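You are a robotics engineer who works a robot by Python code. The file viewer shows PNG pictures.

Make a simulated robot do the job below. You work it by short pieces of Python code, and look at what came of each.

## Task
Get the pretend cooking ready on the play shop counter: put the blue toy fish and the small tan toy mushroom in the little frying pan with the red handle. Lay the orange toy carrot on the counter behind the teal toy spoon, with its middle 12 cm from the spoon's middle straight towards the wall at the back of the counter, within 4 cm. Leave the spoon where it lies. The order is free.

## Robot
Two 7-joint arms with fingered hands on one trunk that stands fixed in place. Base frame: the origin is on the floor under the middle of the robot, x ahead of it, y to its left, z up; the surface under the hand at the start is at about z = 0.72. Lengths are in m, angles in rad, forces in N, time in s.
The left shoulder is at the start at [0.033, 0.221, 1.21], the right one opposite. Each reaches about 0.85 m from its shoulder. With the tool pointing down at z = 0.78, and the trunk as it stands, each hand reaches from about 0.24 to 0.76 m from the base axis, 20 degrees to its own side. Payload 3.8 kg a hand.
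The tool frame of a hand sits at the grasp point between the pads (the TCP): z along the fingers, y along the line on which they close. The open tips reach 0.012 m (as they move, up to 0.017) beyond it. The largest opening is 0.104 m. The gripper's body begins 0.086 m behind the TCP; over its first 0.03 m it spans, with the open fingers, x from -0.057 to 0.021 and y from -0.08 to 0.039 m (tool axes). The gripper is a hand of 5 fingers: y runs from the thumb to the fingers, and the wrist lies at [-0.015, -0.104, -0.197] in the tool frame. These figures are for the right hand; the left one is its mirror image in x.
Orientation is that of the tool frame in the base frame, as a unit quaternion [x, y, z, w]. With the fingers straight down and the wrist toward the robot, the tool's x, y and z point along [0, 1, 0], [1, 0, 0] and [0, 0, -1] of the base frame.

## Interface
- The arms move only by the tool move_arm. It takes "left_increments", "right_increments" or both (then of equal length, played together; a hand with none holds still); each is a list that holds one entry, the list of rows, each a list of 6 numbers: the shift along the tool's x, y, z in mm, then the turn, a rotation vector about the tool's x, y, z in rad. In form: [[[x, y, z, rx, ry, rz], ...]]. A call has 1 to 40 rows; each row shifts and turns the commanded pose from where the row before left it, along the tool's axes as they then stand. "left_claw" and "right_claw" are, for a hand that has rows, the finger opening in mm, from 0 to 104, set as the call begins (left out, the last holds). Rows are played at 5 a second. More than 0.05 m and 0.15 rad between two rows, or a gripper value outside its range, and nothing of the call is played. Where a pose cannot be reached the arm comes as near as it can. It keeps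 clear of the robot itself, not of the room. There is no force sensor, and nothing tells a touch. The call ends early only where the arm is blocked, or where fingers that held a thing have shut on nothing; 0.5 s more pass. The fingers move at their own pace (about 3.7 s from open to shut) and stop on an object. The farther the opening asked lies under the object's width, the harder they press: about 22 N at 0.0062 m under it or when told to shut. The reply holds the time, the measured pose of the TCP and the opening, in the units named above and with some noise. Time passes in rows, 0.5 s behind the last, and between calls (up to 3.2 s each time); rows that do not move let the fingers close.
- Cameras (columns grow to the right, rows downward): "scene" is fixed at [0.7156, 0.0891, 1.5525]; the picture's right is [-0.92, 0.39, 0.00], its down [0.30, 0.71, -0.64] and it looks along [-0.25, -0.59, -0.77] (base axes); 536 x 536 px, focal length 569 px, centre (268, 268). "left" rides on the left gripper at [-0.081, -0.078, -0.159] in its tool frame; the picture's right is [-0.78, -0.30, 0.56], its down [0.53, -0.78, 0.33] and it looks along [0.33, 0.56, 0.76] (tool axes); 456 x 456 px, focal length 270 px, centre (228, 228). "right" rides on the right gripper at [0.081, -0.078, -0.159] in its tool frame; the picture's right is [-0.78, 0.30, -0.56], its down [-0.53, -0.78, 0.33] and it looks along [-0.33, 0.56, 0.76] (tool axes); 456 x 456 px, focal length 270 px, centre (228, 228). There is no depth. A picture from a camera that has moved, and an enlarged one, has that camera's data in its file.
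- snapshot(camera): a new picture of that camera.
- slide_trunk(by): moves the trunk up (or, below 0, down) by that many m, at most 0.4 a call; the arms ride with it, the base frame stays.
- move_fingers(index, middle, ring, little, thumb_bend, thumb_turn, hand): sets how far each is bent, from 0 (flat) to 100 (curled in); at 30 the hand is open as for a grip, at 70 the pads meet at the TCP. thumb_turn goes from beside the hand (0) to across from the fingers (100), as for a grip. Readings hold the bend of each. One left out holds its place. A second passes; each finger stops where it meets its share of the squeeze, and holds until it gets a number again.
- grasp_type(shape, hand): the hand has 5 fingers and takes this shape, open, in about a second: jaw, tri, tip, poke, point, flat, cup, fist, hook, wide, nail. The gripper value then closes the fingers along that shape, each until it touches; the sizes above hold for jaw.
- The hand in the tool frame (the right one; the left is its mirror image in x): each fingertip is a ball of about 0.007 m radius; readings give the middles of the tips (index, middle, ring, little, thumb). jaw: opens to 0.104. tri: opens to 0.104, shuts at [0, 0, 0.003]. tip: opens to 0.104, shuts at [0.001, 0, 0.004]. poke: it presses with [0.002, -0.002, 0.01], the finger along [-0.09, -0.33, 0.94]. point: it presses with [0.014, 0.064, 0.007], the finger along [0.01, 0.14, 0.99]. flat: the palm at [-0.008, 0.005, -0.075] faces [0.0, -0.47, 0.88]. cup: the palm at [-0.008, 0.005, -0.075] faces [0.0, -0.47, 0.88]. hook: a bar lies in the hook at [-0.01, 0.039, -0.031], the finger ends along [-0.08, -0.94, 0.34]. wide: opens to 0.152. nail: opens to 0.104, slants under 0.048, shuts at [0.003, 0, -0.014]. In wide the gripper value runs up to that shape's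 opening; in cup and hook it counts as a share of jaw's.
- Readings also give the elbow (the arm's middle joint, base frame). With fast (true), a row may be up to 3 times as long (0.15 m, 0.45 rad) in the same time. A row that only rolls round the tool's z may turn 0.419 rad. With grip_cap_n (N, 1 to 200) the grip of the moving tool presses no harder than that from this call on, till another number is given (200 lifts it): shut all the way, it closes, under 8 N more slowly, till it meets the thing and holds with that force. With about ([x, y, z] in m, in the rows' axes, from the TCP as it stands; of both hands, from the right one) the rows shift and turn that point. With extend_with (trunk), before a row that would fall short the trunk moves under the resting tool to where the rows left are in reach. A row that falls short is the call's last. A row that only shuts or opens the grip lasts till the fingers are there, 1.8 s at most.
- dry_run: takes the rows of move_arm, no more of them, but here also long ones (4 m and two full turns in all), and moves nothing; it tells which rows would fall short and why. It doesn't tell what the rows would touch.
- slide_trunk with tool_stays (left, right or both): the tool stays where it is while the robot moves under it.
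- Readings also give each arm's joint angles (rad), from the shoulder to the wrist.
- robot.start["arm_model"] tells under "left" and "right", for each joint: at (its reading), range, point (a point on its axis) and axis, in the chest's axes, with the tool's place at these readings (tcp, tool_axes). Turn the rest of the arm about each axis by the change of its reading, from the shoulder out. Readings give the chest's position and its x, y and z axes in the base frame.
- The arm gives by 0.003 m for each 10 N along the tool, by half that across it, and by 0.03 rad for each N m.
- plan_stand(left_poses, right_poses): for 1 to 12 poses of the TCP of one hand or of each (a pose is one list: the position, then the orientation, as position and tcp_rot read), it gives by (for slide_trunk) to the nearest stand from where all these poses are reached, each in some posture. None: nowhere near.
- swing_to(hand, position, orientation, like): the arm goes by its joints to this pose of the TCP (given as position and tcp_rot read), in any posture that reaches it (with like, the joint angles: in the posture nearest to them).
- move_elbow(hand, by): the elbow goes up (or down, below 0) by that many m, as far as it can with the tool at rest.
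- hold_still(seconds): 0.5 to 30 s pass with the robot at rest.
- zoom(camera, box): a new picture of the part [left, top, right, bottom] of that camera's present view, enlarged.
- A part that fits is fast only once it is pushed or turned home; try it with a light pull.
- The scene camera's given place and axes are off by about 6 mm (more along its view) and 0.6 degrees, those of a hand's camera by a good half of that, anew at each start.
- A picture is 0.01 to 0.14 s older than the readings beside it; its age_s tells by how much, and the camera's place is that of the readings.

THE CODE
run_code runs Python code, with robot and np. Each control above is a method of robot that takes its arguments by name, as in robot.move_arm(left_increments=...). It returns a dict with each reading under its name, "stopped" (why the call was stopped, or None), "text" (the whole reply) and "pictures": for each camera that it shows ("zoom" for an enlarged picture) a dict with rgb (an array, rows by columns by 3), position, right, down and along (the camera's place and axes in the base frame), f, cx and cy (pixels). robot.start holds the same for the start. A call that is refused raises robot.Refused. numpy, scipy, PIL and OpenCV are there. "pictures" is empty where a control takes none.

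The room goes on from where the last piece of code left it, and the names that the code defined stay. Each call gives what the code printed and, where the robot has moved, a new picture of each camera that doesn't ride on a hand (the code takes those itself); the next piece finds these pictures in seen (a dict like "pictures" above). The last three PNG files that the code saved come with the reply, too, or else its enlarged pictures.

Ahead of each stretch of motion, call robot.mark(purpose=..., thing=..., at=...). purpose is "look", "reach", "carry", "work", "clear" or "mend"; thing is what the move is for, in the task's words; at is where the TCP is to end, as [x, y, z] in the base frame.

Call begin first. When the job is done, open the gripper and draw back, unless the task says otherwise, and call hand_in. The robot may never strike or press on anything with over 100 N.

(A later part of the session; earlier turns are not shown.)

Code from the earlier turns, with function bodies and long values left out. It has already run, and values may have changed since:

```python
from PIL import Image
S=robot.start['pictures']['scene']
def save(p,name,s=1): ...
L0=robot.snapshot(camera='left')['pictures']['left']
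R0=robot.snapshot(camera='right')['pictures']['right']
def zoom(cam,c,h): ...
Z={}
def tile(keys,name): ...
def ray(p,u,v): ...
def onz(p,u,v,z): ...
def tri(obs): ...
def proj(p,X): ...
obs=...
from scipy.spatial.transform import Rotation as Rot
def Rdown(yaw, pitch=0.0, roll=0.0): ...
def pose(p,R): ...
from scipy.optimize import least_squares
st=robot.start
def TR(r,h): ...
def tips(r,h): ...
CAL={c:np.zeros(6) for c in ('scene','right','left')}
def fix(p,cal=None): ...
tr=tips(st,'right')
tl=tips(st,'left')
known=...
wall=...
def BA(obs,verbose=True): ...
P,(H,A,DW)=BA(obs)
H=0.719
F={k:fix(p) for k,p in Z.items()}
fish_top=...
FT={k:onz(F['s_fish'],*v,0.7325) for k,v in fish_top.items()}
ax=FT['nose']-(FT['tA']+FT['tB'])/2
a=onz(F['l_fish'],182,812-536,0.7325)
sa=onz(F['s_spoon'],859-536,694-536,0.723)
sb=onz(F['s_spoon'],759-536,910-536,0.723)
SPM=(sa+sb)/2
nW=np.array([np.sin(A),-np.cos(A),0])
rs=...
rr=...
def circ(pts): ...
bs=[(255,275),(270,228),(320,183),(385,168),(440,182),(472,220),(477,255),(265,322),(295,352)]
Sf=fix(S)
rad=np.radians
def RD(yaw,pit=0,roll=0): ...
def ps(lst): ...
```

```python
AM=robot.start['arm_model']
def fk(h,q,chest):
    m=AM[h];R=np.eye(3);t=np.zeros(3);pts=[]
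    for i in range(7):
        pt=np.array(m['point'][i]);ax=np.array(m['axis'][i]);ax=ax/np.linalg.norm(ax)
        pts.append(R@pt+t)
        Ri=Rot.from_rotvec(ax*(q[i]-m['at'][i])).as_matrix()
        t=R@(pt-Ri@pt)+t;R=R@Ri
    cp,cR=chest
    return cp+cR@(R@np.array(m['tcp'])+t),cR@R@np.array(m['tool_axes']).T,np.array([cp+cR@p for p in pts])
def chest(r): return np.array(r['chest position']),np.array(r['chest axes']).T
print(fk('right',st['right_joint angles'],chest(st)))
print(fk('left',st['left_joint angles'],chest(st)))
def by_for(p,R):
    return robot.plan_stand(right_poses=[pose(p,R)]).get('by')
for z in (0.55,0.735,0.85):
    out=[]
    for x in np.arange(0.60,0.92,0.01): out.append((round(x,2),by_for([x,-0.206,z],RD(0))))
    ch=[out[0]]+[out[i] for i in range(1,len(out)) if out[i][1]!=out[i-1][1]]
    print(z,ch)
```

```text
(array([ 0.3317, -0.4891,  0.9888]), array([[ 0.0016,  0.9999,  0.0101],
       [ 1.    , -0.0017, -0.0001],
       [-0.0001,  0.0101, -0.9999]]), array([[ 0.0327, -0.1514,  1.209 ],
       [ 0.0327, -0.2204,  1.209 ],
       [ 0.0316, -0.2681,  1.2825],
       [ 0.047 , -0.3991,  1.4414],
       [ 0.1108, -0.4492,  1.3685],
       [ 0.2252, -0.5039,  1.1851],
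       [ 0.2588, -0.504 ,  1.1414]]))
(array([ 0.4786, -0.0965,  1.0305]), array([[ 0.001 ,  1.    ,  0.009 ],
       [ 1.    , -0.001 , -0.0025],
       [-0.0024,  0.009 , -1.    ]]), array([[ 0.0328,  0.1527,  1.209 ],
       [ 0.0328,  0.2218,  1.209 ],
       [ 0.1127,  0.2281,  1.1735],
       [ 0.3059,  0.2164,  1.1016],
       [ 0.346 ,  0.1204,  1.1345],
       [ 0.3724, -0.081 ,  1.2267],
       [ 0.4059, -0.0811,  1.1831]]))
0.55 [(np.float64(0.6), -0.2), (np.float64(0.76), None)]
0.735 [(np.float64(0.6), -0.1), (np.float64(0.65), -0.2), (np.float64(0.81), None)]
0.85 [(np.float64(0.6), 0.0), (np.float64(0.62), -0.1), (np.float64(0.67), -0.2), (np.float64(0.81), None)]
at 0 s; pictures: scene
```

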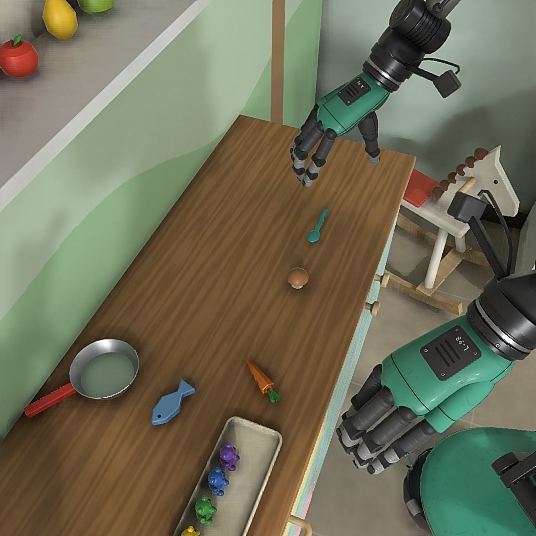

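```python
from scipy.spatial.transform import Slerp
from math import comb
last=robot.start
def cur(): return TR(last,'right')
def bez(ctrl,n=200):
    c=np.array(ctrl,float);k=len(c)-1;t=np.linspace(0,1,n)[:,None]
    return sum(comb(k,i)*t**i*(1-t)**(k-i)*c[i] for i in range(k+1))
def path(ctrl,R1,vmax=0.04,acc=0.010,dec=None,start=None,rwin=(0,1)):
    p0,R0_=start or cur(); dec=dec or acc
    pts=bez([p0]+list(ctrl));s=np.r_[0,np.cumsum(np.linalg.norm(np.diff(pts,axis=0),axis=1))];L=s[-1]
    ang=np.linalg.norm(Rot.from_matrix(R0_.T@R1).as_rotvec())
    if ang>1e-3: vmax=min(vmax,0.09*L*(rwin[1]-rwin[0])/ang)
    ss=np.linspace(0,L,2001);sm=(ss[1:]+ss[:-1])/2
    v=np.minimum(vmax,np.minimum(np.sqrt(2*acc*sm),np.sqrt(2*dec*(L-sm))))
    t=np.r_[0,np.cumsum(np.diff(ss)/v)];n=int(np.ceil(t[-1]))
    sk=np.interp(np.linspace(0,t[-1],n+1)[1:],t,ss)
    sl=Slerp([0,1],Rot.from_matrix([R0_,R1]))
    out=[]
    for x in sk:
        f=np.clip((x/L-rwin[0])/(rwin[1]-rwin[0]),0,1);f=f*f*(3-2*f)
        out.append((np.array([np.interp(x,s,pts[:,j]) for j in range(3)]),sl(f).as_matrix()))
    return out
def rows(poses,start=None):
    p,R=start or cur();out=[]
    for q,Q in poses:
        out.append([float(v) for v in np.r_[R.T@(q-p)*1000,Rot.from_matrix(R.T@Q).as_rotvec()]]);p,R=q,Q
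    return out
def show(r):
    global last
    last=r
    p,R=TR(r,'right')
    print('stopped',r['stopped'],'t',r['time'],'p',p,'yaw',round(np.degrees(np.arctan2(R[1,1],R[0,1])),1),'z',R[:,2],'w',r['right_gripper_width'])
    print(' tips',r['right_fingertips'],'bend',r['right_bend'])
    print(' q',r['right_joint angles'],'elbow',r['right_elbow'],'chest',r['chest position'],'left',r['left_position'])
def go(poses,**kw):
    r=robot.move_arm(right_increments=[rows(poses)],**kw);show(r);return r
def dry(poses,start=None): print(len(poses),robot.dry_run(right_increments=[rows(poses,start)])['text'])
def ik(h,q,ch,p,R):
    q=np.array(q,float);lo,hi=np.array(AM[h]['range']).T;q0=np.clip(q,lo+1e-4,hi-1e-4)
    def f(x):
        a,B,_=fk(h,x,ch);return np.r_[(a-p)*1000,Rot.from_matrix(B@R.T).as_rotvec()*200,(x-q0)*1.0]
    s=least_squares(f,q0,bounds=(lo,hi));return s.x,np.abs(s.fun[:6]).max()
p1=path([[0.63,-0.378,0.835]],RD(-56))
dry(p1)
q=st['right_joint angles']
for p,R in p1:
    q,e=ik('right',q,chest(st),p,R)
print(q,e,fk('right',q,chest(st))[2][3])
ql=st['left_joint angles'];pl,Rl=TR(st,'left')
for f in np.linspace(0.2,1,5):
    ch=(chest(st)[0]+f*np.array([0.09,0,-0.24]),Rot.from_rotvec([0,0.088+0.25*f,0]).as_matrix())
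    q,e=ik('right',q,ch,*p1[-1]);ql,el=ik('left',ql,ch,pl+[0,0,-0.24*f],Rl)
    print(q,round(e,2),ql,round(el,2))
```

```text
14 right hand would fall short: row 12, 13, 14 (row 12: joint 1, 2 at its end (1 is at the shoulder); short by 0.02 m and 0.035 rad; another posture of the arm reaches the last pose; with extend_with the robot looks for a place from which the rows are in reach)
right fingertips at the last pose, as now bent (base frame): [[0.667, -0.423, 0.833], [0.654, -0.433, 0.832], [0.639, -0.442, 0.836], [0.626, -0.449, 0.855], [0.597, -0.329, 0.834]]
[-1.1519  2.5656  0.4209  1.3414  1.3062 -0.7259  1.9747] 21.878985514774072 [ 0.2788 -0.3694  1.2675]
[-1.1     2.5656  0.5315  1.297   1.3764 -0.9129  1.8431] 0.0 [ 1.2629  0.0693 -1.1194  1.716   0.4863 -1.8502  1.2067] 0.0
[-0.8892  2.4892  0.521   1.4526  1.3693 -0.9926  1.8279] 0.0 [ 1.2893  0.0669 -1.1162  1.7753  0.4706 -1.898   1.2263] 0.0
[-0.6888  2.4191  0.5189  1.5715  1.3814 -1.0805  1.7878] 0.0 [ 1.3161  0.0615 -1.1145  1.8311  0.4545 -1.9456  1.245 ] 0.0
[-0.4986  2.3565  0.5257  1.6589  1.4066 -1.1759  1.7323] 0.0 [ 1.3431  0.0532 -1.1146  1.8837  0.4378 -1.9931  1.263 ] 0.0
[-0.3204  2.3038  0.5427  1.7168  1.4408 -1.2774  1.6681] 0.0 [ 1.4453  0.0761 -1.1692  1.9332  0.5124 -2.0071  1.354 ] 0.0
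at 0 s; pictures: scene
```

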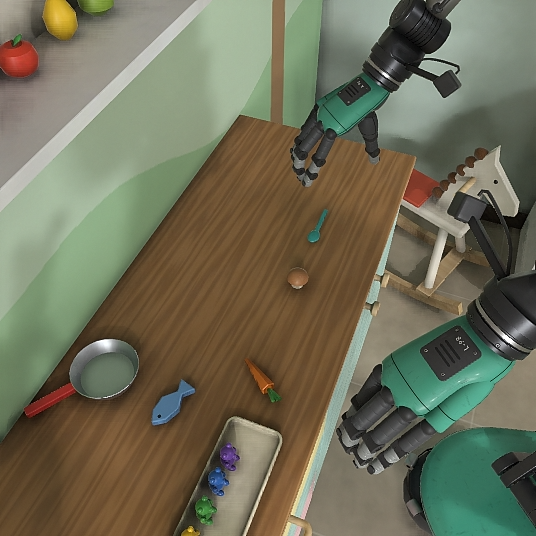

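```python
rng=np.random.default_rng(0)
lo,hi=np.array(AM['right']['range']).T
q0=np.array(st['right_joint angles'])
def cands(p,R,ch,n=120):
    out=[]
    for i in range(n):
        q,e=ik('right',rng.uniform(lo,hi),ch,p,R)
        if e<0.5 and not any(np.abs(q-o).max()<0.12 for o in out): out.append(q)
    return out
def evalsw(q,ch):
    tr_=[fk('right',q0+(q-q0)*f,ch) for f in np.linspace(0,1,21)]
    ps_=np.array([t[0] for t in tr_]);d=ps_[-1]-ps_[0];d/=np.linalg.norm(d)
    dev=np.linalg.norm(np.cross(ps_-ps_[0],d),axis=1).max()
    L=np.linalg.norm(np.diff(ps_,axis=0),axis=1).sum()
    tilt=max(np.degrees(np.arccos(np.clip(-t[1][2,2],-1,1))) for t in tr_)
    return L,dev,tilt,ps_[:,2].min(),(ps_@nW).max()
for p,R in (([0.63,-0.378,0.835],RD(-56)),([0.52,-0.42,0.88],RD(-40)),([0.52,-0.42,0.88],RD(-62))):
    print(p,np.linalg.norm(np.array(p)-st['right_position']))
    cs=[q for q in cands(np.array(p),R,chest(st)) if q[1]<1.57]
    cs.sort(key=lambda q:evalsw(q,chest(st))[0])
    for q in cs[:7]: print(q,np.array(evalsw(q,chest(st))),fk('right',q,chest(st))[2][3])
```

```text
[0.63, -0.378, 0.835] 0.345188006744151
[ 0.9199  0.5827 -0.7742  1.0907 -2.8623  1.3667 -1.8282] [ 0.3826  0.0473 64.9021  0.8115  0.7118] [ 0.237  -0.3639  1.0546]
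[ 0.9843  0.6295 -0.9192  1.0907 -2.7628  1.3464 -1.7667] [ 0.3948  0.0624 63.1707  0.8035  0.7118] [ 0.2403 -0.3734  1.0688]
[ 1.1001  0.6839 -1.1535  1.0907 -2.614   1.3045 -1.6783] [ 0.4187  0.0839 60.862   0.7919  0.7118] [ 0.2465 -0.384   1.092 ]
[ 1.3454  0.7204 -1.6061  1.0909 -2.3533  1.2    -1.5359] [ 0.4808  0.1226 57.7373  0.7675  0.7118] [ 0.2603 -0.3909  1.1364]
[ 0.839   0.4956 -0.5626  1.0918  0.1208 -1.387   1.2145] [ 0.4852  0.1501 18.5454  0.835   0.796 ] [ 0.233  -0.3455  1.0346]
[ 0.9305  0.5924 -0.8005  1.0919  0.2977 -1.3638  1.3254] [ 0.4924  0.1514 13.6102  0.8322  0.7798] [ 0.2374 -0.3659  1.057 ]
[ 0.7786  0.3833 -0.3452  1.0918 -0.0579 -1.3905  1.1006] [ 0.4938  0.1586 24.2383  0.835   0.8115] [ 0.2308 -0.3204  1.0168]
[0.52, -0.42, 0.88] 0.21993217136199064
[ 0.4358  1.009  -0.4189  1.7535  0.4822 -1.3538  1.1136] [0.2545 0.0418 9.4021 0.88   0.6834] [ 0.1159 -0.4611  1.0631]
[ 0.3222  0.7538 -0.1354  1.7535  0.2938 -1.4445  0.8897] [ 0.2724  0.0437 15.3269  0.88    0.6908] [ 0.113  -0.4174  1.0067]
[ 0.7049  1.1837 -0.8155  1.7536  0.6187 -1.2535  1.2826] [0.277  0.0683 5.3961 0.8787 0.679 ] [ 0.1253 -0.4827  1.1153]
[ 0.9114  1.2364 -1.0745  1.7535  0.6723 -1.2049  1.3508] [0.2983 0.0814 4.5102 0.8729 0.6746] [ 0.1312 -0.4877  1.1383]
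[ 0.879   1.23   -1.0345  1.7528 -2.4765  1.2118 -1.8004] [ 0.3015  0.0861 58.9514  0.8551  0.6643] [ 0.1304 -0.4872  1.1351]
[ 0.3081  0.6226 -0.0299  1.7535  0.1947 -1.4731  0.7739] [ 0.3019  0.0599 18.878   0.88    0.697 ] [ 0.1155 -0.39    0.9842]
[ 0.9961  1.2491 -1.1765  1.7528 -2.452   1.1877 -1.7683] [ 0.3023  0.0872 58.893   0.8523  0.6643] [ 0.1334 -0.4888  1.1461]
[0.52, -0.42, 0.88] 0.21993217136199064
[ 0.4529  0.6928 -0.2521  1.6764  0.1363 -1.6704  1.2293] [ 0.289   0.0627 15.7019  0.88    0.7112] [ 0.1431 -0.4013  1.0059]
[ 0.7165  1.0136 -0.748   1.6766  0.486  -1.5698  1.5401] [0.2977 0.0838 6.078  0.8763 0.6944] [ 0.1522 -0.4576  1.0841]
[ 0.8981  1.0891 -0.9997  1.6765  0.5904 -1.5157  1.6309] [0.3193 0.0966 4.0673 0.8672 0.6866] [ 0.1585 -0.4677  1.1132]
[ 0.9947  1.1136 -1.126   1.6767  0.6333 -1.4897  1.668 ] [0.3311 0.102  3.9339 0.862  0.6821] [ 0.1616 -0.4707  1.1259]
[ 0.8531  1.0742 -0.9392  1.6756 -2.5738  1.5282 -1.5306] [ 0.3346  0.1053 52.4539  0.8429  0.6643] [ 0.1571 -0.4658  1.1067]
[ 1.0425  1.1223 -1.1868  1.6757 -2.489   1.4773 -1.4577] [ 0.337   0.1094 51.815   0.8371  0.6643] [ 0.1632 -0.4717  1.1317]
[ 1.1545  1.1378 -1.3283  1.6757 -2.447   1.4492 -1.4221] [ 0.3419  0.114  51.8548  0.8334  0.6643] [ 0.1668 -0.4735  1.1446]
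at 0 s; pictures: none, as the robot has not moved
```

```python
robot.mark(purpose='reach',thing='blue toy fish',at=[0.691,-0.352,0.737])
pw=np.array([0.54,-0.415,0.875]);Rw=RD(-42)
ql_,e=ik('right',[0.62,1.08,-0.62,1.7,0.53,-1.3,1.2],chest(st),pw,Rw);print(ql_,e,evalsw(ql_,chest(st)))
r=robot.swing_to(hand='right',position=[float(v) for v in pw],orientation=pose(pw,Rw)[3:],like=[float(v) for v in ql_]);show(r)
if r['stopped'] is None:
    r=robot.slide_trunk(by=-0.23,tool_stays='right');show(r);print(r['text'])
def snap(cam):
    p=robot.snapshot(camera=cam)['pictures'][cam];p['cam']=cam;return p
R1=snap('right');save(R1,'r.png',2)
L1=snap('left');save(L1,'l.png',2)
```

```text
[ 0.6299  1.025  -0.6489  1.6652  0.5156 -1.3306  1.2052] 0.00041691699557823333 (np.float64(0.29512028950744534), np.float64(0.06875009919822293), np.float64(8.241171299385824), np.float64(0.8750000711778076), np.float64(0.697543272612385))
stopped None t 3.8 p [ 0.5398 -0.4146  0.8756] yaw -42.0 z [ 0.0008 -0.0018 -1.    ] w 0.1039
 tips [[0.0053, 0.0584, 0.0027], [-0.0111, 0.0586, 0.0044], [-0.0277, 0.0592, -0.0004], [-0.0432, 0.0563, -0.0188], [-0.0001, -0.0593, 0.0024]] bend [30.0, 30.0, 30.0, 30.0, 30.0, 97.0]
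 q [0.578, 1.044, -0.606, 1.714, 0.506, -1.335, 1.222] elbow [0.1326, -0.4652, 1.079] chest [0.0046, 0.0004, 1.2133] left [0.4888, -0.0956, 1.0271]
stopped None t 8.0 p [ 0.5398 -0.4144  0.877 ] yaw -42.1 z [ 0.0016 -0.0037 -1.    ] w 0.1039
 tips [[0.0053, 0.0584, 0.0027], [-0.0111, 0.0586, 0.0044], [-0.0277, 0.0592, -0.0004], [-0.0432, 0.0563, -0.0188], [-0.0001, -0.0593, 0.0024]] bend [30.0, 30.0, 30.0, 30.0, 30.0, 97.0]
 q [1.145, 1.258, -0.195, 2.066, 0.929, -1.929, 1.061] elbow [0.2067, -0.4968, 0.8925] chest [0.0975, -0.0006, 0.9585] left [0.4884, -0.0968, 0.7983]
time: 8.0
left_position: [0.4884, -0.0968, 0.7983]
left_tcp_rot: [0.707, 0.707, -0.001, 0.0]
left_gripper_width: 0.1039
left_shape: jaw
left_bend: [30.0, 30.0, 30.0, 30.0, 30.0, 97.0]
left_fingertips: [[-0.0064, 0.0579, 0.0027], [0.0111, 0.0582, 0.0044], [0.028, 0.0596, -0.0001], [0.0434, 0.057, -0.019], [-0.0007, -0.0595, 0.0026]]
left_joint angles: [1.681, 0.084, -1.189, 1.957, 0.672, -2.032, 1.45]
left_elbow: [0.4078, 0.2179, 0.8656]
right_position: [0.5398, -0.4144, 0.877]
right_tcp_rot: [0.914, 0.406, 0.0, 0.002]
right_gripper_width: 0.1039
right_shape: jaw
right_bend: [30.0, 30.0, 30.0, 30.0, 30.0, 97.0]
right_fingertips: [[0.0053, 0.0584, 0.0027], [-0.0111, 0.0586, 0.0044], [-0.0277, 0.0592, -0.0004], [-0.0432, 0.0563, -0.0188], [-0.0001, -0.0593, 0.0024]]
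right_joint angles: [1.145, 1.258, -0.195, 2.066, 0.929, -1.929, 1.061]
right_elbow: [0.2067, -0.4968, 0.8925]
trunk travel left (down, up): [-0.055, 0.402]
chest position: [0.0975, -0.0006, 0.9585]
chest axes: [[0.9103, 0.0, -0.414], [0.0, 1.0, 0.0001], [0.414, -0.0001, 0.9103]]
at 8 s; pictures: scene, r.png, l.png
```

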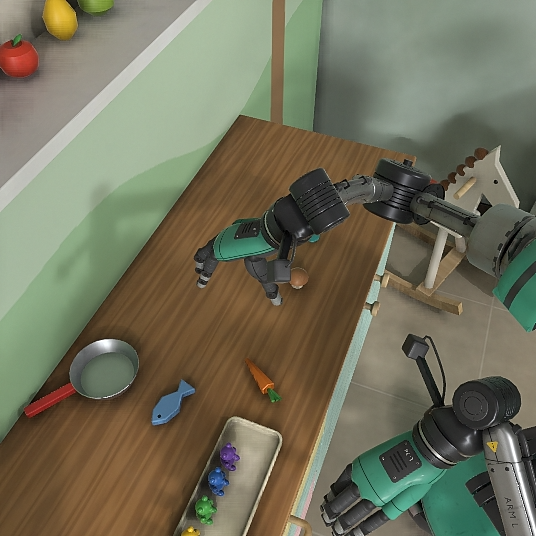

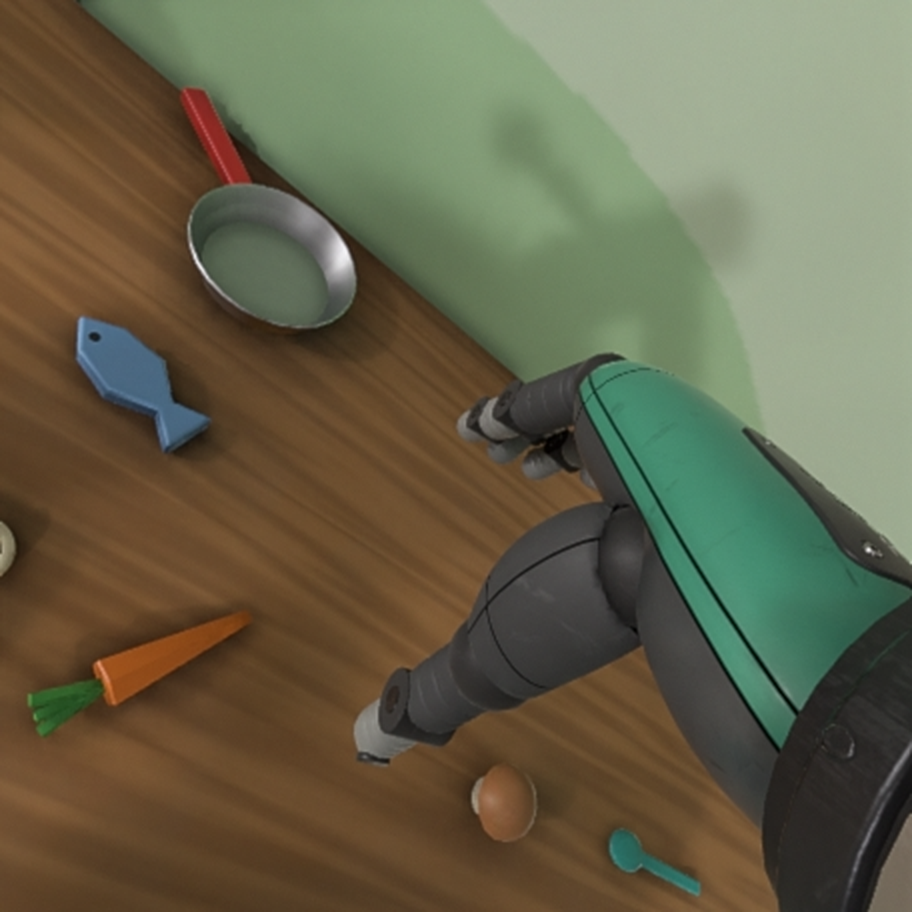

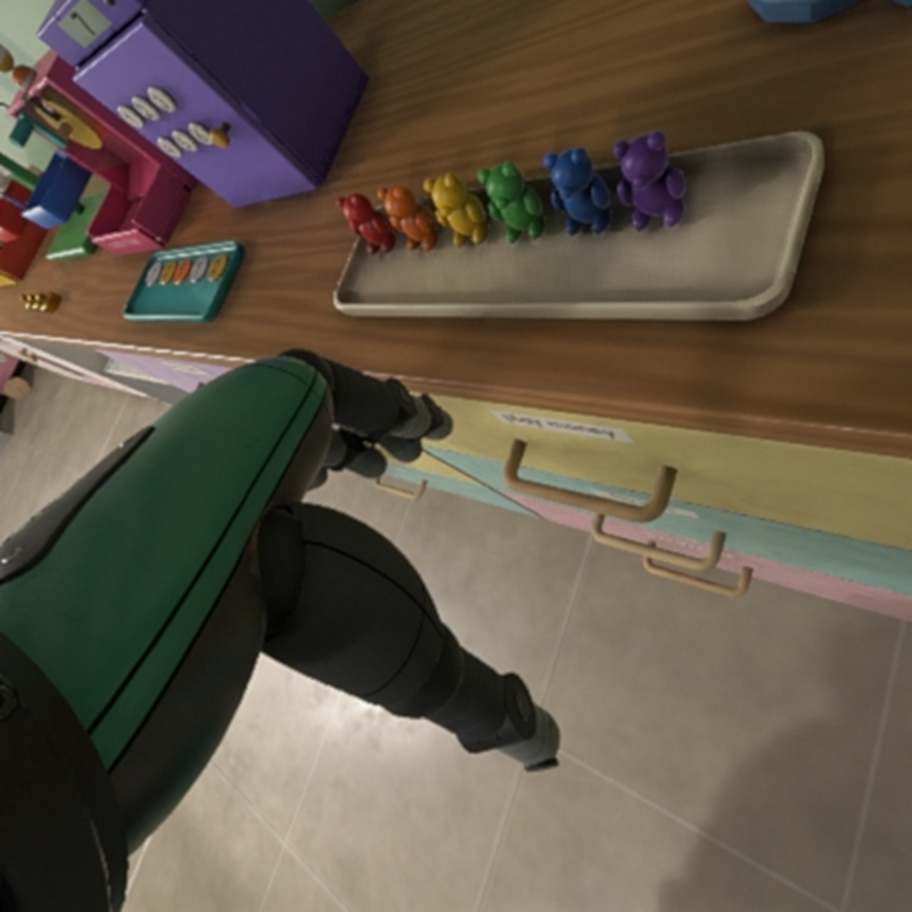

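```python
st1=last
def zz(name,cam,c,h):
    p=zoom(cam,c,h);p['cam']=cam;Z[name]=p;return p
zz('r1_fish','right',(71,192),42);zz('r1_car','right',(70,337),62);zz('r1_mush','right',(253,402),38);zz('r1_spoon','right',(327,418),38)
zz('s1_h','scene',(238,275),50);zz('r1_pan','right',(135,105),68);zz('l1_b','left',(295,100),60)
tile(['r1_fish','r1_car','r1_mush','r1_spoon'],'a.png');tile(['s1_h','r1_pan','l1_b'],'b.png')
for k,z,o in (('eye','r1_fish',(0,0)),('tailA','r1_fish',(0,0)),('tailB','r1_fish',(0,0)),('cartip','r1_car',(456,0)),('leafA','r1_car',(456,0)),('leafC','r1_car',(456,0)),('mush','r1_mush',(0,456)),('spoonend','r1_spoon',(456,456)),('handleA','r1_pan',(536,0)),('handleB','r1_pan',(536,0)),('pear1','l1_b',(0,536)),('gear2','l1_b',(0,536))):
    print(k,proj(fix(Z[z]),P[k])+o)
for t in tips(last,'right'): print(proj(fix(Z['s1_h']),t))
```

```text
eye [94.0766 94.4663]
tailA [407.934  320.8697]
tailB [293.7531 394.1226]
cartip [881.5274 120.5518]
leafA [476.6534 278.3224]
leafC [495.941  336.7997]
mush [230.6016 683.9303]
spoonend [818.4428 848.5298]
handleA [650.1648  21.4597]
handleB [617.0633  19.1164]
pear1 [352.7324 647.0458]
gear2 [ 27.3606 713.2554]
[ 76.1827 312.5495]
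[ 98.2601 273.6538]
[117.0978 220.5095]
[142.2211 142.7198]
[477.1035 404.6301]
at 8 s; pictures: a.png, b.png
```

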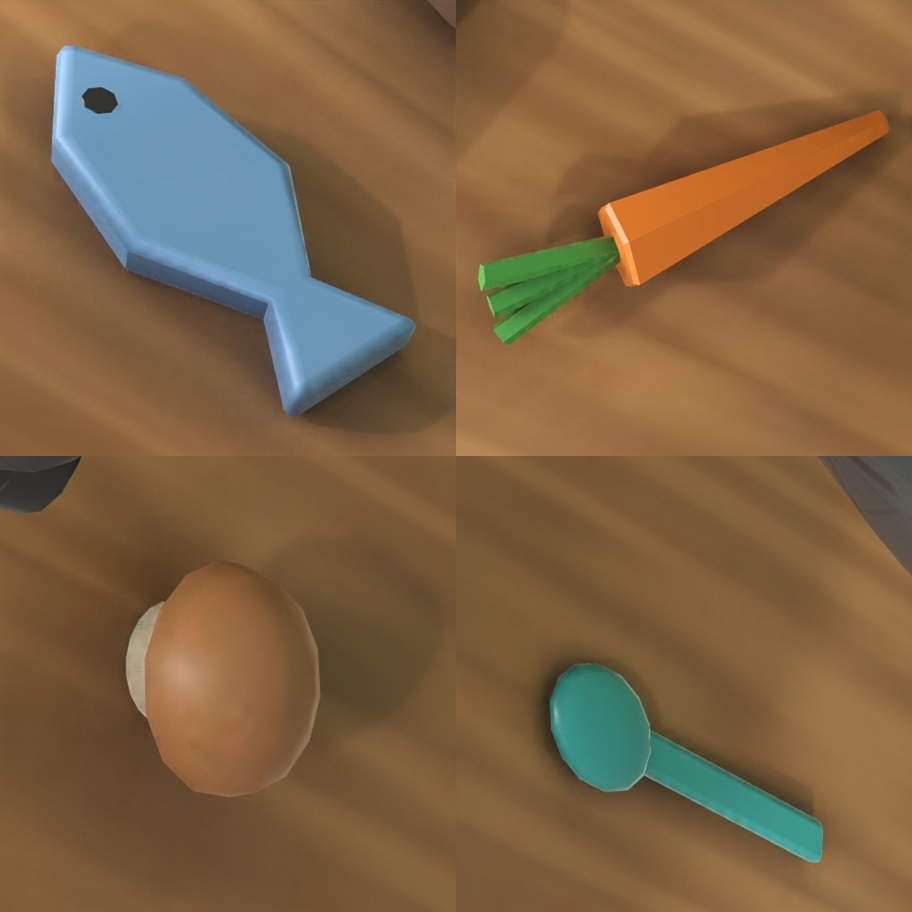

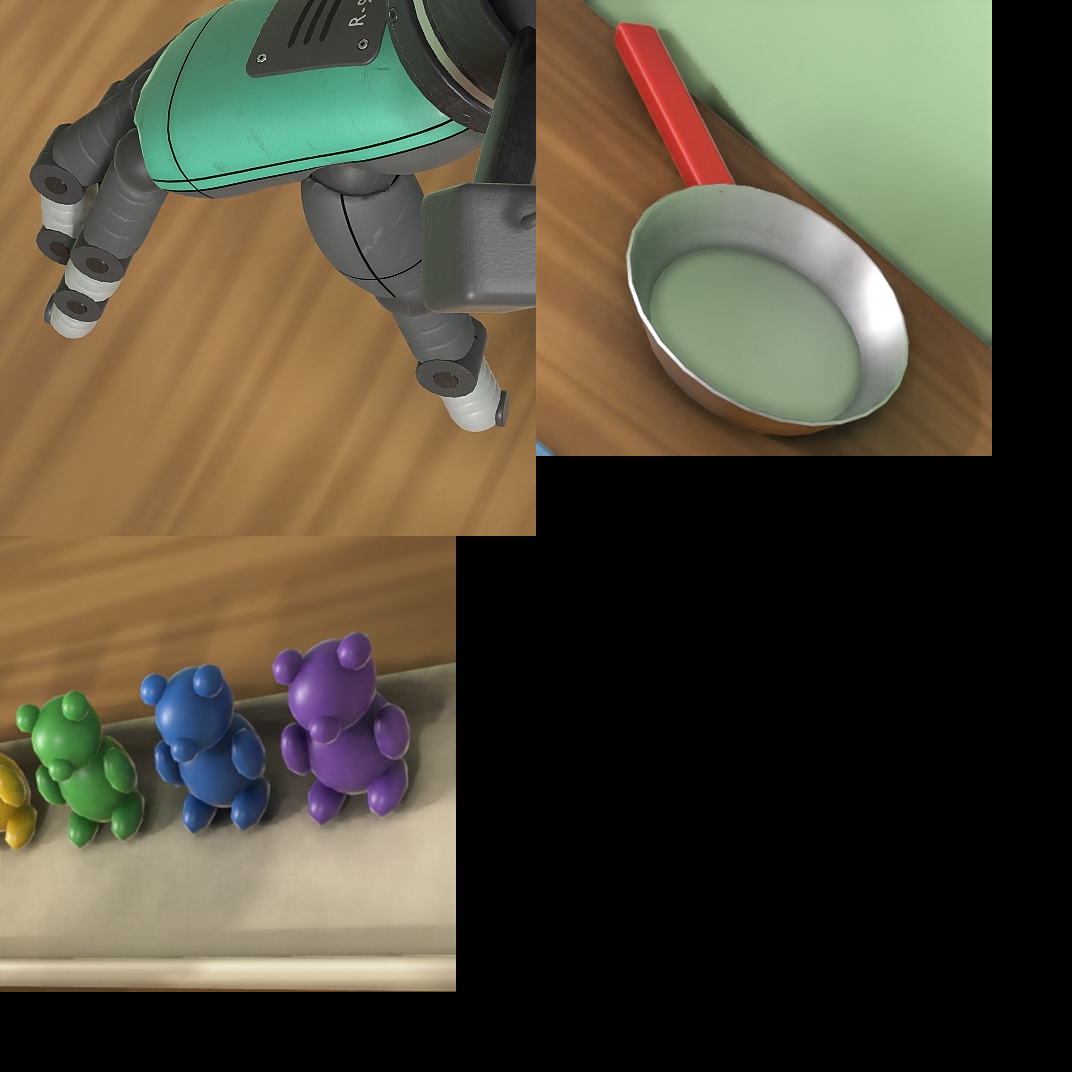

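```python
obs['eye'].append((Z['r1_fish'],99.5,100.5));obs['tailA'].append((Z['r1_fish'],411,323));obs['tailB'].append((Z['r1_fish'],297,401))
obs['cartip'].append((Z['r1_car'],884-456,121));obs['leafA'].append((Z['r1_car'],482-456,278));obs['leafC'].append((Z['r1_car'],501-456,336))
obs['mush'].append((Z['r1_mush'],232.5,679-456));obs['spoonend'].append((Z['r1_spoon'],821-456,843-456))
obs['handleA'].append((Z['r1_pan'],654-536,26));obs['handleB'].append((Z['r1_pan'],620-536,24))
for k,(u,v) in dict(pear1=(355,651),pear2=(288,667),bear1=(208,681),bear2=(154,689),gear1=(75,706),gear2=(28,718)).items(): obs[k].append((Z['l1_b'],u,v-536))
t1=tips(st1,'right');known+= [(Z['s1_h'],73,314,t1[0]),(Z['s1_h'],477,406,t1[4])]
wall+=[(Z['r1_pan'],585-536,0),(Z['r1_pan'],456,348)]
P,(H,A,DW)=BA(obs)
F={k:fix(p) for k,p in Z.items()}
zt=P['eye'][2]-0.0015
ft1={'nose':(63,47),'hL':(183,79),'bL':(289,165),'wL':(311,277),'tA':(415,323),'tB':(294,407),'wR':(271,305),'bR':(128,254),'hR':(54,141)}
FT1={k:onz(F['r1_fish'],*v,zt) for k,v in ft1.items()}
for k in FT1: print(k,FT1[k],onz(F['s_fish'],*fish_top[k],zt))
ax=FT1['nose']-(FT1['tA']+FT1['tB'])/2;fyaw=np.degrees(np.arctan2(ax[1],ax[0]));fa=ax/np.linalg.norm(ax);print(np.linalg.norm(ax),fyaw)
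fw=(FT1['bL']+FT1['bR'])/2;gF=fw+0.007*fa;print(fw,gF)
pp=path([[gF[0]-0.03,gF[1]-0.012,0.83],[gF[0],gF[1],0.775]],RD(fyaw-90))
t=robot.dry_run(right_increments=[rows(pp)])['text'];print(t)
if 'fall short' not in t:
    show(robot.grasp_type(shape='tri',hand='right'))
    go(path([[gF[0]-0.03,gF[1]-0.012,0.83],[gF[0],gF[1],0.775]],RD(fyaw-90)),right_claw=56)
    R2=snap('right');save(R2,'r.png',2)
```

```text
cost 12.838586249023578 97
{'scene': array([ 0.0013, -0.003 ,  0.006 ,  0.0039,  0.0095,  0.0062]), 'right': array([ 0.0017,  0.0011, -0.0008, -0.0016, -0.0019,  0.0015]), 'left': array([-0.0009,  0.0009,  0.0017, -0.0032,  0.0051,  0.0047])}
h,a,dw 0.7175254122196295 44.76276724769127 0.9464514555156498 [0.002  0.0034 0.0018]
eye [ 0.7068 -0.3399  0.7323] [0.001  0.0008 0.0017]
tailA [ 0.6556 -0.3875  0.731 ] [0.0011 0.0009 0.0021]
tailB [ 0.6414 -0.3633  0.731 ] [0.001  0.0009 0.002 ]
cartip [ 0.5439 -0.3865  0.7222] [0.0008 0.0009 0.0018]
leafA [ 0.5362 -0.2924  0.7356] [0.0008 0.0009 0.0018]
leafC [ 0.5225 -0.2939  0.7269] [0.0008 0.0009 0.0018]
mush [ 0.3949 -0.4995  0.7401] [0.0008 0.001  0.0015]
spoonend [ 0.256  -0.6519  0.7228] [0.001  0.0012 0.0016]
handleA [ 0.893  -0.4299  0.7421] [0.002  0.0012 0.0022]
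handleB [ 0.8904 -0.417   0.7411] [0.002  0.0012 0.0022]
pear1 [ 0.6281 -0.2408  0.7655] [0.0009 0.0009 0.0014]
pear2 [ 0.6392 -0.2285  0.7657] [0.0009 0.0009 0.0014]
bear1 [ 0.6553 -0.2136  0.7652] [0.001  0.0009 0.0014]
bear2 [ 0.6673 -0.2023  0.7654] [0.001  0.001  0.0014]
gear1 [ 0.6855 -0.184   0.7651] [0.0011 0.001  0.0015]
gear2 [ 0.6963 -0.1717  0.7653] [0.0011 0.001  0.0015]
knob1 [ 0.2134 -0.4795  0.5681] [0.0013 0.0016 0.0056]
nose [ 0.7193 -0.3357  0.7308] [ 0.7196 -0.3368  0.7308]
hL [ 0.7127 -0.3551  0.7308] [ 0.713  -0.3547  0.7308]
bL [ 0.693  -0.371   0.7308] [ 0.6933 -0.3706  0.7308]
wL [ 0.6676 -0.3705  0.7308] [ 0.6672 -0.3698  0.7308]
tA [ 0.6558 -0.3882  0.7308] [ 0.6559 -0.3873  0.7308]
tB [ 0.6401 -0.3624  0.7308] [ 0.6416 -0.3627  0.7308]
wR [ 0.662  -0.3622  0.7308] [ 0.6632 -0.363   0.7308]
bR [ 0.6745 -0.3398  0.7308] [ 0.6762 -0.3401  0.7308]
hR [ 0.6988 -0.3314  0.7308] [ 0.699  -0.3311  0.7308]
0.0815650014659914 29.000854028465195
[ 0.6838 -0.3554  0.7308] [ 0.6899 -0.352   0.7308]
every row is in reach
right fingertips at the last pose, as now bent (base frame): [[0.723, -0.4, 0.77], [0.709, -0.409, 0.769], [0.694, -0.417, 0.773], [0.68, -0.423, 0.792], [0.661, -0.3, 0.771]]
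stopped None t 8.8 p [ 0.5398 -0.4148  0.8758] yaw -42.1 z [ 0.0016 -0.0037 -1.    ] w 0.1021
 tips [[0.009, 0.0579, 0.0038], [-0.0098, 0.0591, 0.0032], [-0.0259, -0.0069, -0.0533], [-0.0371, -0.0091, -0.0536], [-0.0001, -0.0593, 0.0024]] bend [31.0, 30.0, 93.0, 91.0, 30.0, 97.0]
 q [1.145, 1.257, -0.197, 2.066, 0.927, -1.929, 1.063] elbow [0.2093, -0.4971, 0.8901] chest [0.0977, -0.0006, 0.9584] left [0.4884, -0.0965, 0.7983]
stopped None t 11.2 p [ 0.688  -0.3523  0.7747] yaw -61.0 z [-0.0024  0.0014 -1.    ] w 0.0558
 tips [[0.0093, 0.0358, 0.0038], [-0.0087, 0.0348, 0.0034], [-0.0245, -0.0064, -0.0548], [-0.0355, -0.008, -0.0611], [-0.0001, -0.0363, 0.0027]] bend [48.0, 48.0, 95.0, 96.0, 49.0, 100.0]
 q [1.51, 0.723, -0.759, 1.494, 0.449, -1.909, 1.332] elbow [0.3408, -0.4003, 0.8548] chest [0.0976, 0.0003, 0.9587] left [0.4883, -0.0965, 0.798]
at 11 s; pictures: scene, r.png
```

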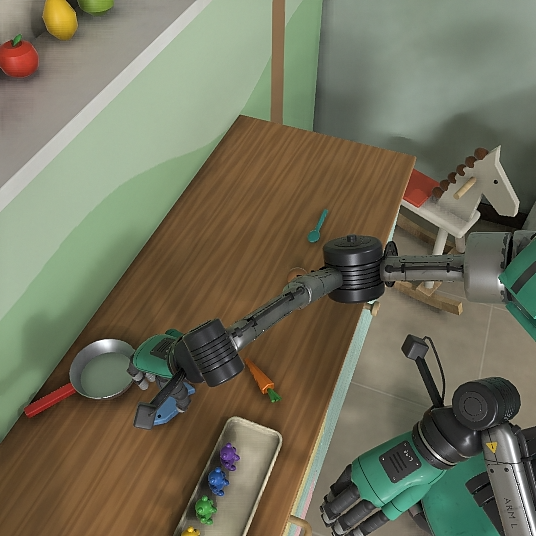

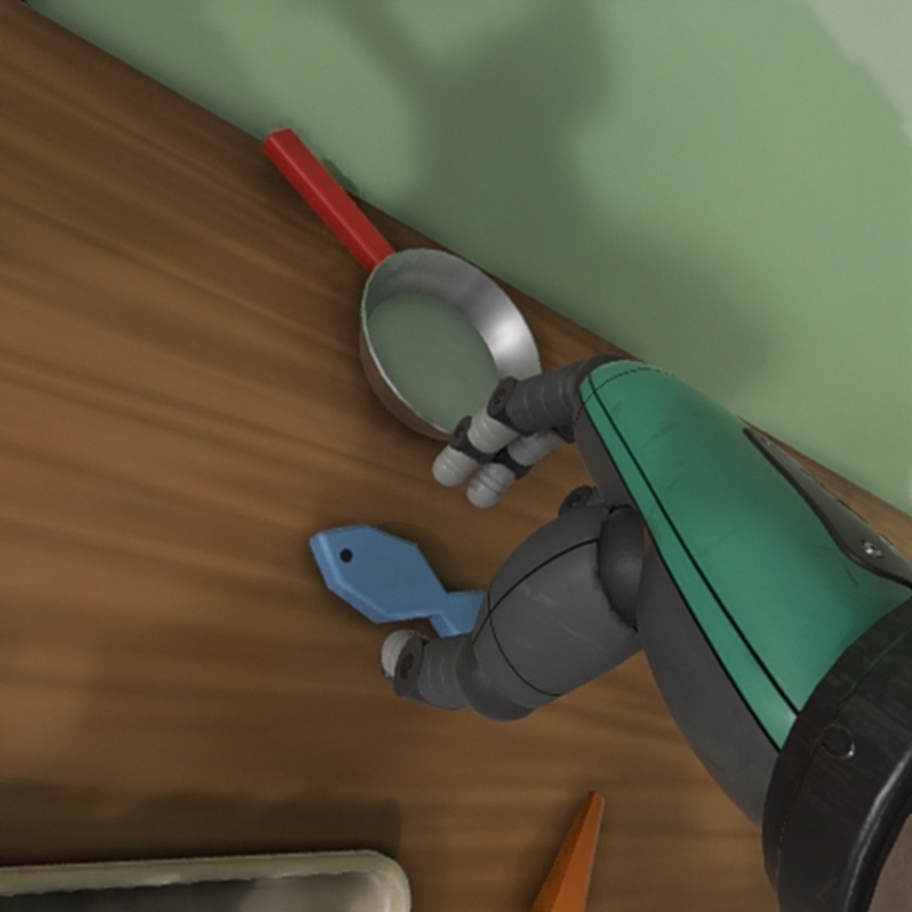

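```python
st2=last
zz('r2_fish','right',(205,280),62);zz('r2_pan','right',(205,142),84)
import cv2
def draw(p,pts,name,circ_r=None,col=(255,0,0),s=2):
    im=cv2.resize(np.ascontiguousarray(np.asarray(p['rgb']).astype(np.uint8)),None,fx=s,fy=s,interpolation=cv2.INTER_CUBIC);f=fix(p)
    for X in pts:
        u,v=proj(f,X[:3])*s
        if len(X)>3:
            d=(np.array(X[:3])-f['position'])@f['along'];cv2.circle(im,(int(u),int(v)),int(X[3]*f['f']/d*s),(255,255,0),1)
        else: cv2.circle(im,(int(u),int(v)),2,col,-1)
    Image.fromarray(im).save(name)
def ring(c,r,z,n=36): return [np.array([c[0]+r*np.cos(a),c[1]+r*np.sin(a),z]) for a in np.linspace(0,2*np.pi,n,endpoint=False)]
draw(Z['r2_fish'],list(FT1.values())+[np.r_[v[:2],H] for v in FT1.values()]+[P['eye']]+[np.r_[t,0.007] for t in tips(last,'right')[[0,1,4]]],'a.png')
r1rim=[(627,263),(634,228),(656,201),(692,186),(740,186),(790,200),(838,228),(878,266),(902,308),(909,350),(900,386),(874,412),(835,425),(785,422),(730,404),(680,372),(645,325)]
for z in (0.742,0.744,0.746): print(z,circ([onz(F['s_pan'],u,v,z) for u,v in rs]),circ([onz(F['r_pan'],u-536,v,z) for u,v in rr]),circ([onz(F['r1_pan'],u-536,v,z) for u,v in r1rim]))
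for z in (0.719,0.721,0.723): print(z,circ([onz(F['s_pan'],u,v,z) for u,v in bs]))
PC=np.array([0.764,-0.451])
draw(Z['r2_pan'],ring(PC,0.0553,0.7435)+ring(PC,0.043,0.7205)+[P['handleA'],P['handleB']],'b.png')
```

```text
0.742 (array([ 0.7642, -0.4516,  0.0553]), np.float64(0.0008057949177903909)) (array([ 0.765 , -0.451 ,  0.0554]), np.float64(0.0007209876416540487)) (array([ 0.7642, -0.4513,  0.0553]), np.float64(0.0012557908825812647))
0.744 (array([ 0.7641, -0.4502,  0.0552]), np.float64(0.0008038000373253237)) (array([ 0.7625, -0.4508,  0.0551]), np.float64(0.0007174248049838308)) (array([ 0.7626, -0.4503,  0.055 ]), np.float64(0.001247243065163564))
0.746 (array([ 0.7639, -0.4489,  0.0551]), np.float64(0.0008018051566907672)) (array([ 0.76  , -0.4506,  0.0549]), np.float64(0.0007138619684057337)) (array([ 0.7611, -0.4493,  0.0546]), np.float64(0.0012386952477752289))
0.719 (array([ 0.7643, -0.4521,  0.0433]), np.float64(0.0005885567253452947))
0.721 (array([ 0.7642, -0.4508,  0.0432]), np.float64(0.0005871399892108942))
0.723 (array([ 0.764 , -0.4495,  0.0431]), np.float64(0.0005857232529298262))
at 11 s; pictures: a.png, b.png
```

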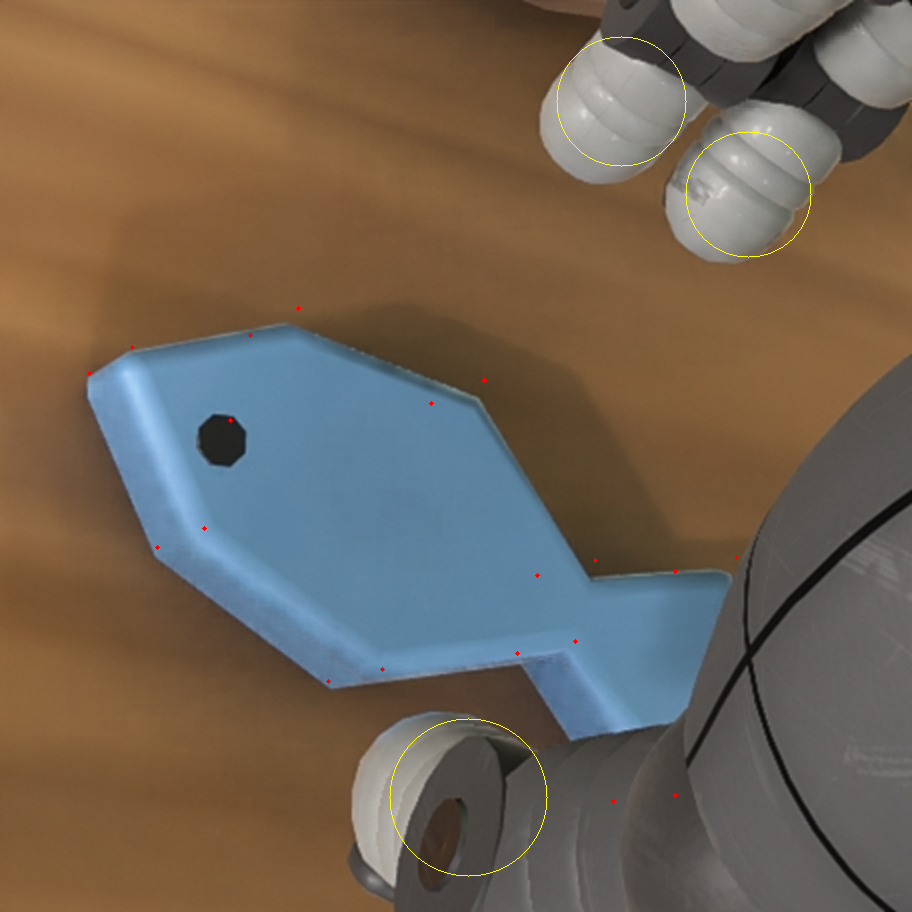

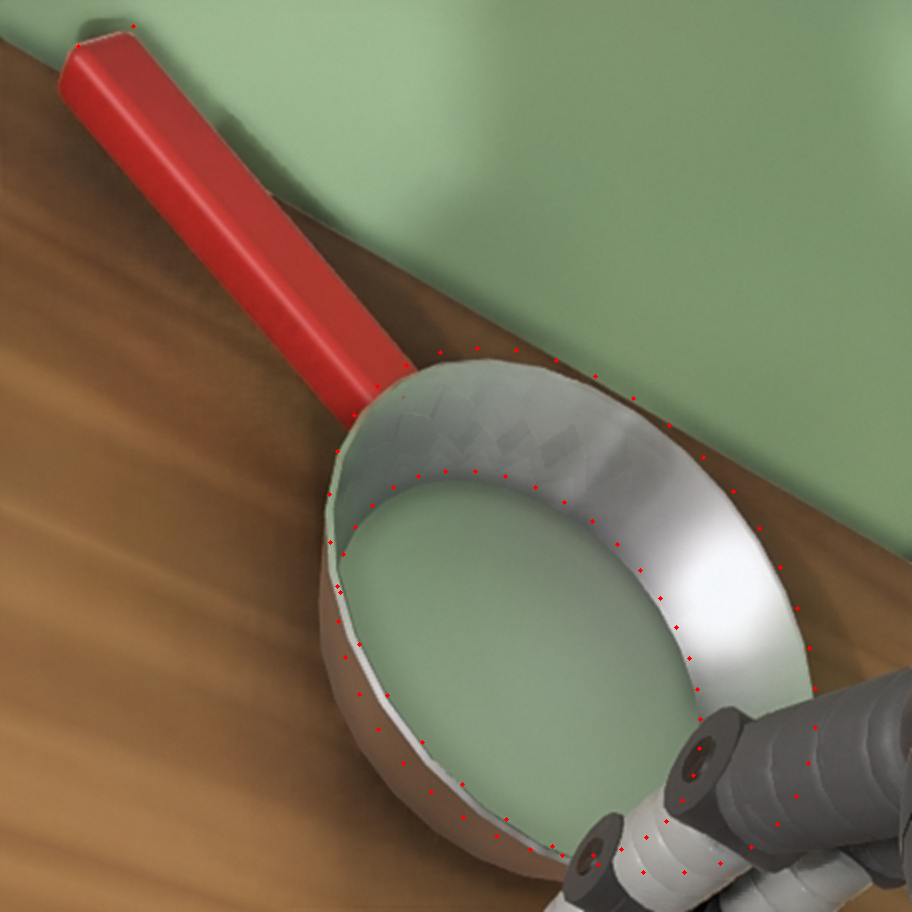

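```python
obs['eye'].append((Z['r2_fish'],111,220));obs['tailA'].append((Z['r2_fish'],364,287))
obs['handleA'].append((Z['r2_pan'],65,17));obs['handleB'].append((Z['r2_pan'],38,24))
for k,(u,v) in dict(hL=(293,324),bL=(478,398),wL=(591,578),nose=(130,353)).items():
    obs[k]=[(Z['s_fish'],*fish_top[k]),(Z['r1_fish'],*ft1[k]),(Z['r2_fish'],u/2,v/2)]
obs['bRb']=[(Z['s_fish'],310,329),(Z['r1_fish'],126,268),(Z['r2_fish'],332/2,688/2),(Z['l_fish'],183,842-536),(Z['r_fish'],167,215)]
obs['hRb']=[(Z['s_fish'],226,399),(Z['r1_fish'],52,159),(Z['r2_fish'],156/2,554/2),(Z['l_fish'],89,808-536)]
obs['wRb']=[(Z['s_fish'],333,230),(Z['r1_fish'],265,318),(Z['r2_fish'],523/2,663/2),(Z['l_fish'],304,818-536)]
wall+=[(Z['r2_pan'],0,19),(Z['r2_pan'],456,281)]
P,(H,A,DW)=BA(obs)
F={k:fix(p) for k,p in Z.items()}
for p,u,v in obs['eye']: print((proj(fix(p),P['eye'])-[u,v])/p['f']*np.linalg.norm(P['eye']-p['position']))
for p,u,v,X in known: print('k',(proj(fix(p),X)-[u,v])/p['f']*np.linalg.norm(X-p['position']))
draw(Z['r2_fish'],[P[k] for k in('eye','hL','bL','wL','nose','bRb','hRb','wRb')]+[np.r_[t,0.007] for t in tips(last,'right')[[0,1,4]]],'a.png')
draw(Z['s1_h'],[np.r_[t,0.007] for t in t1[[0,1,4]]],'b.png')
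for yaw in (-61,-55,-45):
    pp=path([[0.767,-0.447,0.775]],RD(yaw));pp+=path([[0.767,-0.447,0.733]],RD(yaw),start=pp[-1]);dry(pp)
```

```text
cost 34.57627579437571 136
{'scene': array([ 0.002 , -0.0003,  0.0062,  0.0068,  0.0091,  0.0003]), 'right': array([ 0.0017,  0.0009, -0.0013, -0.0018, -0.0022, -0.0061]), 'left': array([ 0.001 ,  0.0032,  0.0014, -0.0056,  0.0032, -0.0003])}
h,a,dw 0.7182120609600496 45.2521637201903 0.9451464213795004 [0.0019 0.0029 0.0017]
eye [ 0.7054 -0.3387  0.7314] [0.0006 0.0008 0.0011]
tailA [ 0.6546 -0.3868  0.7302] [0.0006 0.0008 0.0012]
tailB [ 0.6406 -0.3628  0.7297] [0.0009 0.0009 0.0018]
cartip [ 0.5429 -0.3866  0.7218] [0.0007 0.0009 0.0017]
leafA [ 0.5347 -0.2923  0.7344] [0.0007 0.0009 0.0017]
leafC [ 0.5209 -0.2939  0.7258] [0.0007 0.0009 0.0017]
mush [ 0.3944 -0.5005  0.7407] [0.0007 0.0009 0.0014]
spoonend [ 0.2561 -0.6537  0.7242] [0.0009 0.0011 0.0015]
handleA [ 0.8926 -0.4279  0.7407] [0.0011 0.001  0.0015]
handleB [ 0.8902 -0.4152  0.74  ] [0.0011 0.001  0.0015]
pear1 [ 0.6262 -0.2401  0.7641] [0.0008 0.0009 0.0012]
pear2 [ 0.6372 -0.2277  0.7642] [0.0008 0.0009 0.0012]
bear1 [ 0.6533 -0.2127  0.7637] [0.0008 0.0009 0.0013]
bear2 [ 0.6652 -0.2013  0.7639] [0.0009 0.0009 0.0013]
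gear1 [ 0.6833 -0.1829  0.7636] [0.0009 0.0009 0.0013]
gear2 [ 0.6941 -0.1705  0.7638] [0.0009 0.0009 0.0013]
knob1 [ 0.212  -0.4819  0.5684] [0.0011 0.0015 0.0055]
hL [ 0.7115 -0.354   0.7302] [0.0007 0.0009 0.0014]
bL [ 0.6918 -0.3698  0.7301] [0.0007 0.0009 0.0014]
wL [ 0.6662 -0.3694  0.7307] [0.0007 0.0009 0.0014]
nose [ 0.7185 -0.3351  0.7302] [0.0007 0.0009 0.0014]
bRb [ 0.6741 -0.3391  0.7203] [0.0007 0.0008 0.0012]
hRb [ 0.6983 -0.3301  0.7205] [0.0007 0.0008 0.0014]
wRb [ 0.6614 -0.3612  0.7208] [0.0007 0.0009 0.0013]
[0.0002 0.0001]
[-0.0002 -0.0003]
[ 0. -0.]
[-0.0004  0.0006]
[ 0.0002 -0.0003]
k [ 0.     -0.0001]
k [0.0011 0.0017]
k [ 0.0008 -0.0001]
k [-0.0007  0.0002]
k [-0.0002  0.0002]
k [-0.0016 -0.0006]
k [-0.0001 -0.0012]
k [-0.001  -0.0004]
12 every row is in reach
right fingertips at the last pose, as now bent (base frame): [[0.794, -0.472, 0.728], [0.779, -0.481, 0.728], [0.744, -0.452, 0.787], [0.734, -0.457, 0.794], [0.752, -0.415, 0.729]]
12 every row is in reach
right fingertips at the last pose, as now bent (base frame): [[0.797, -0.47, 0.728], [0.783, -0.479, 0.728], [0.745, -0.455, 0.787], [0.735, -0.461, 0.794], [0.748, -0.417, 0.729]]
12 every row is in reach
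right fingertips at the last pose, as now bent (base frame): [[0.8, -0.465, 0.728], [0.788, -0.477, 0.728], [0.746, -0.459, 0.787], [0.738, -0.466, 0.794], [0.744, -0.421, 0.729]]
at 11 s; pictures: scene, a.png, b.png
```

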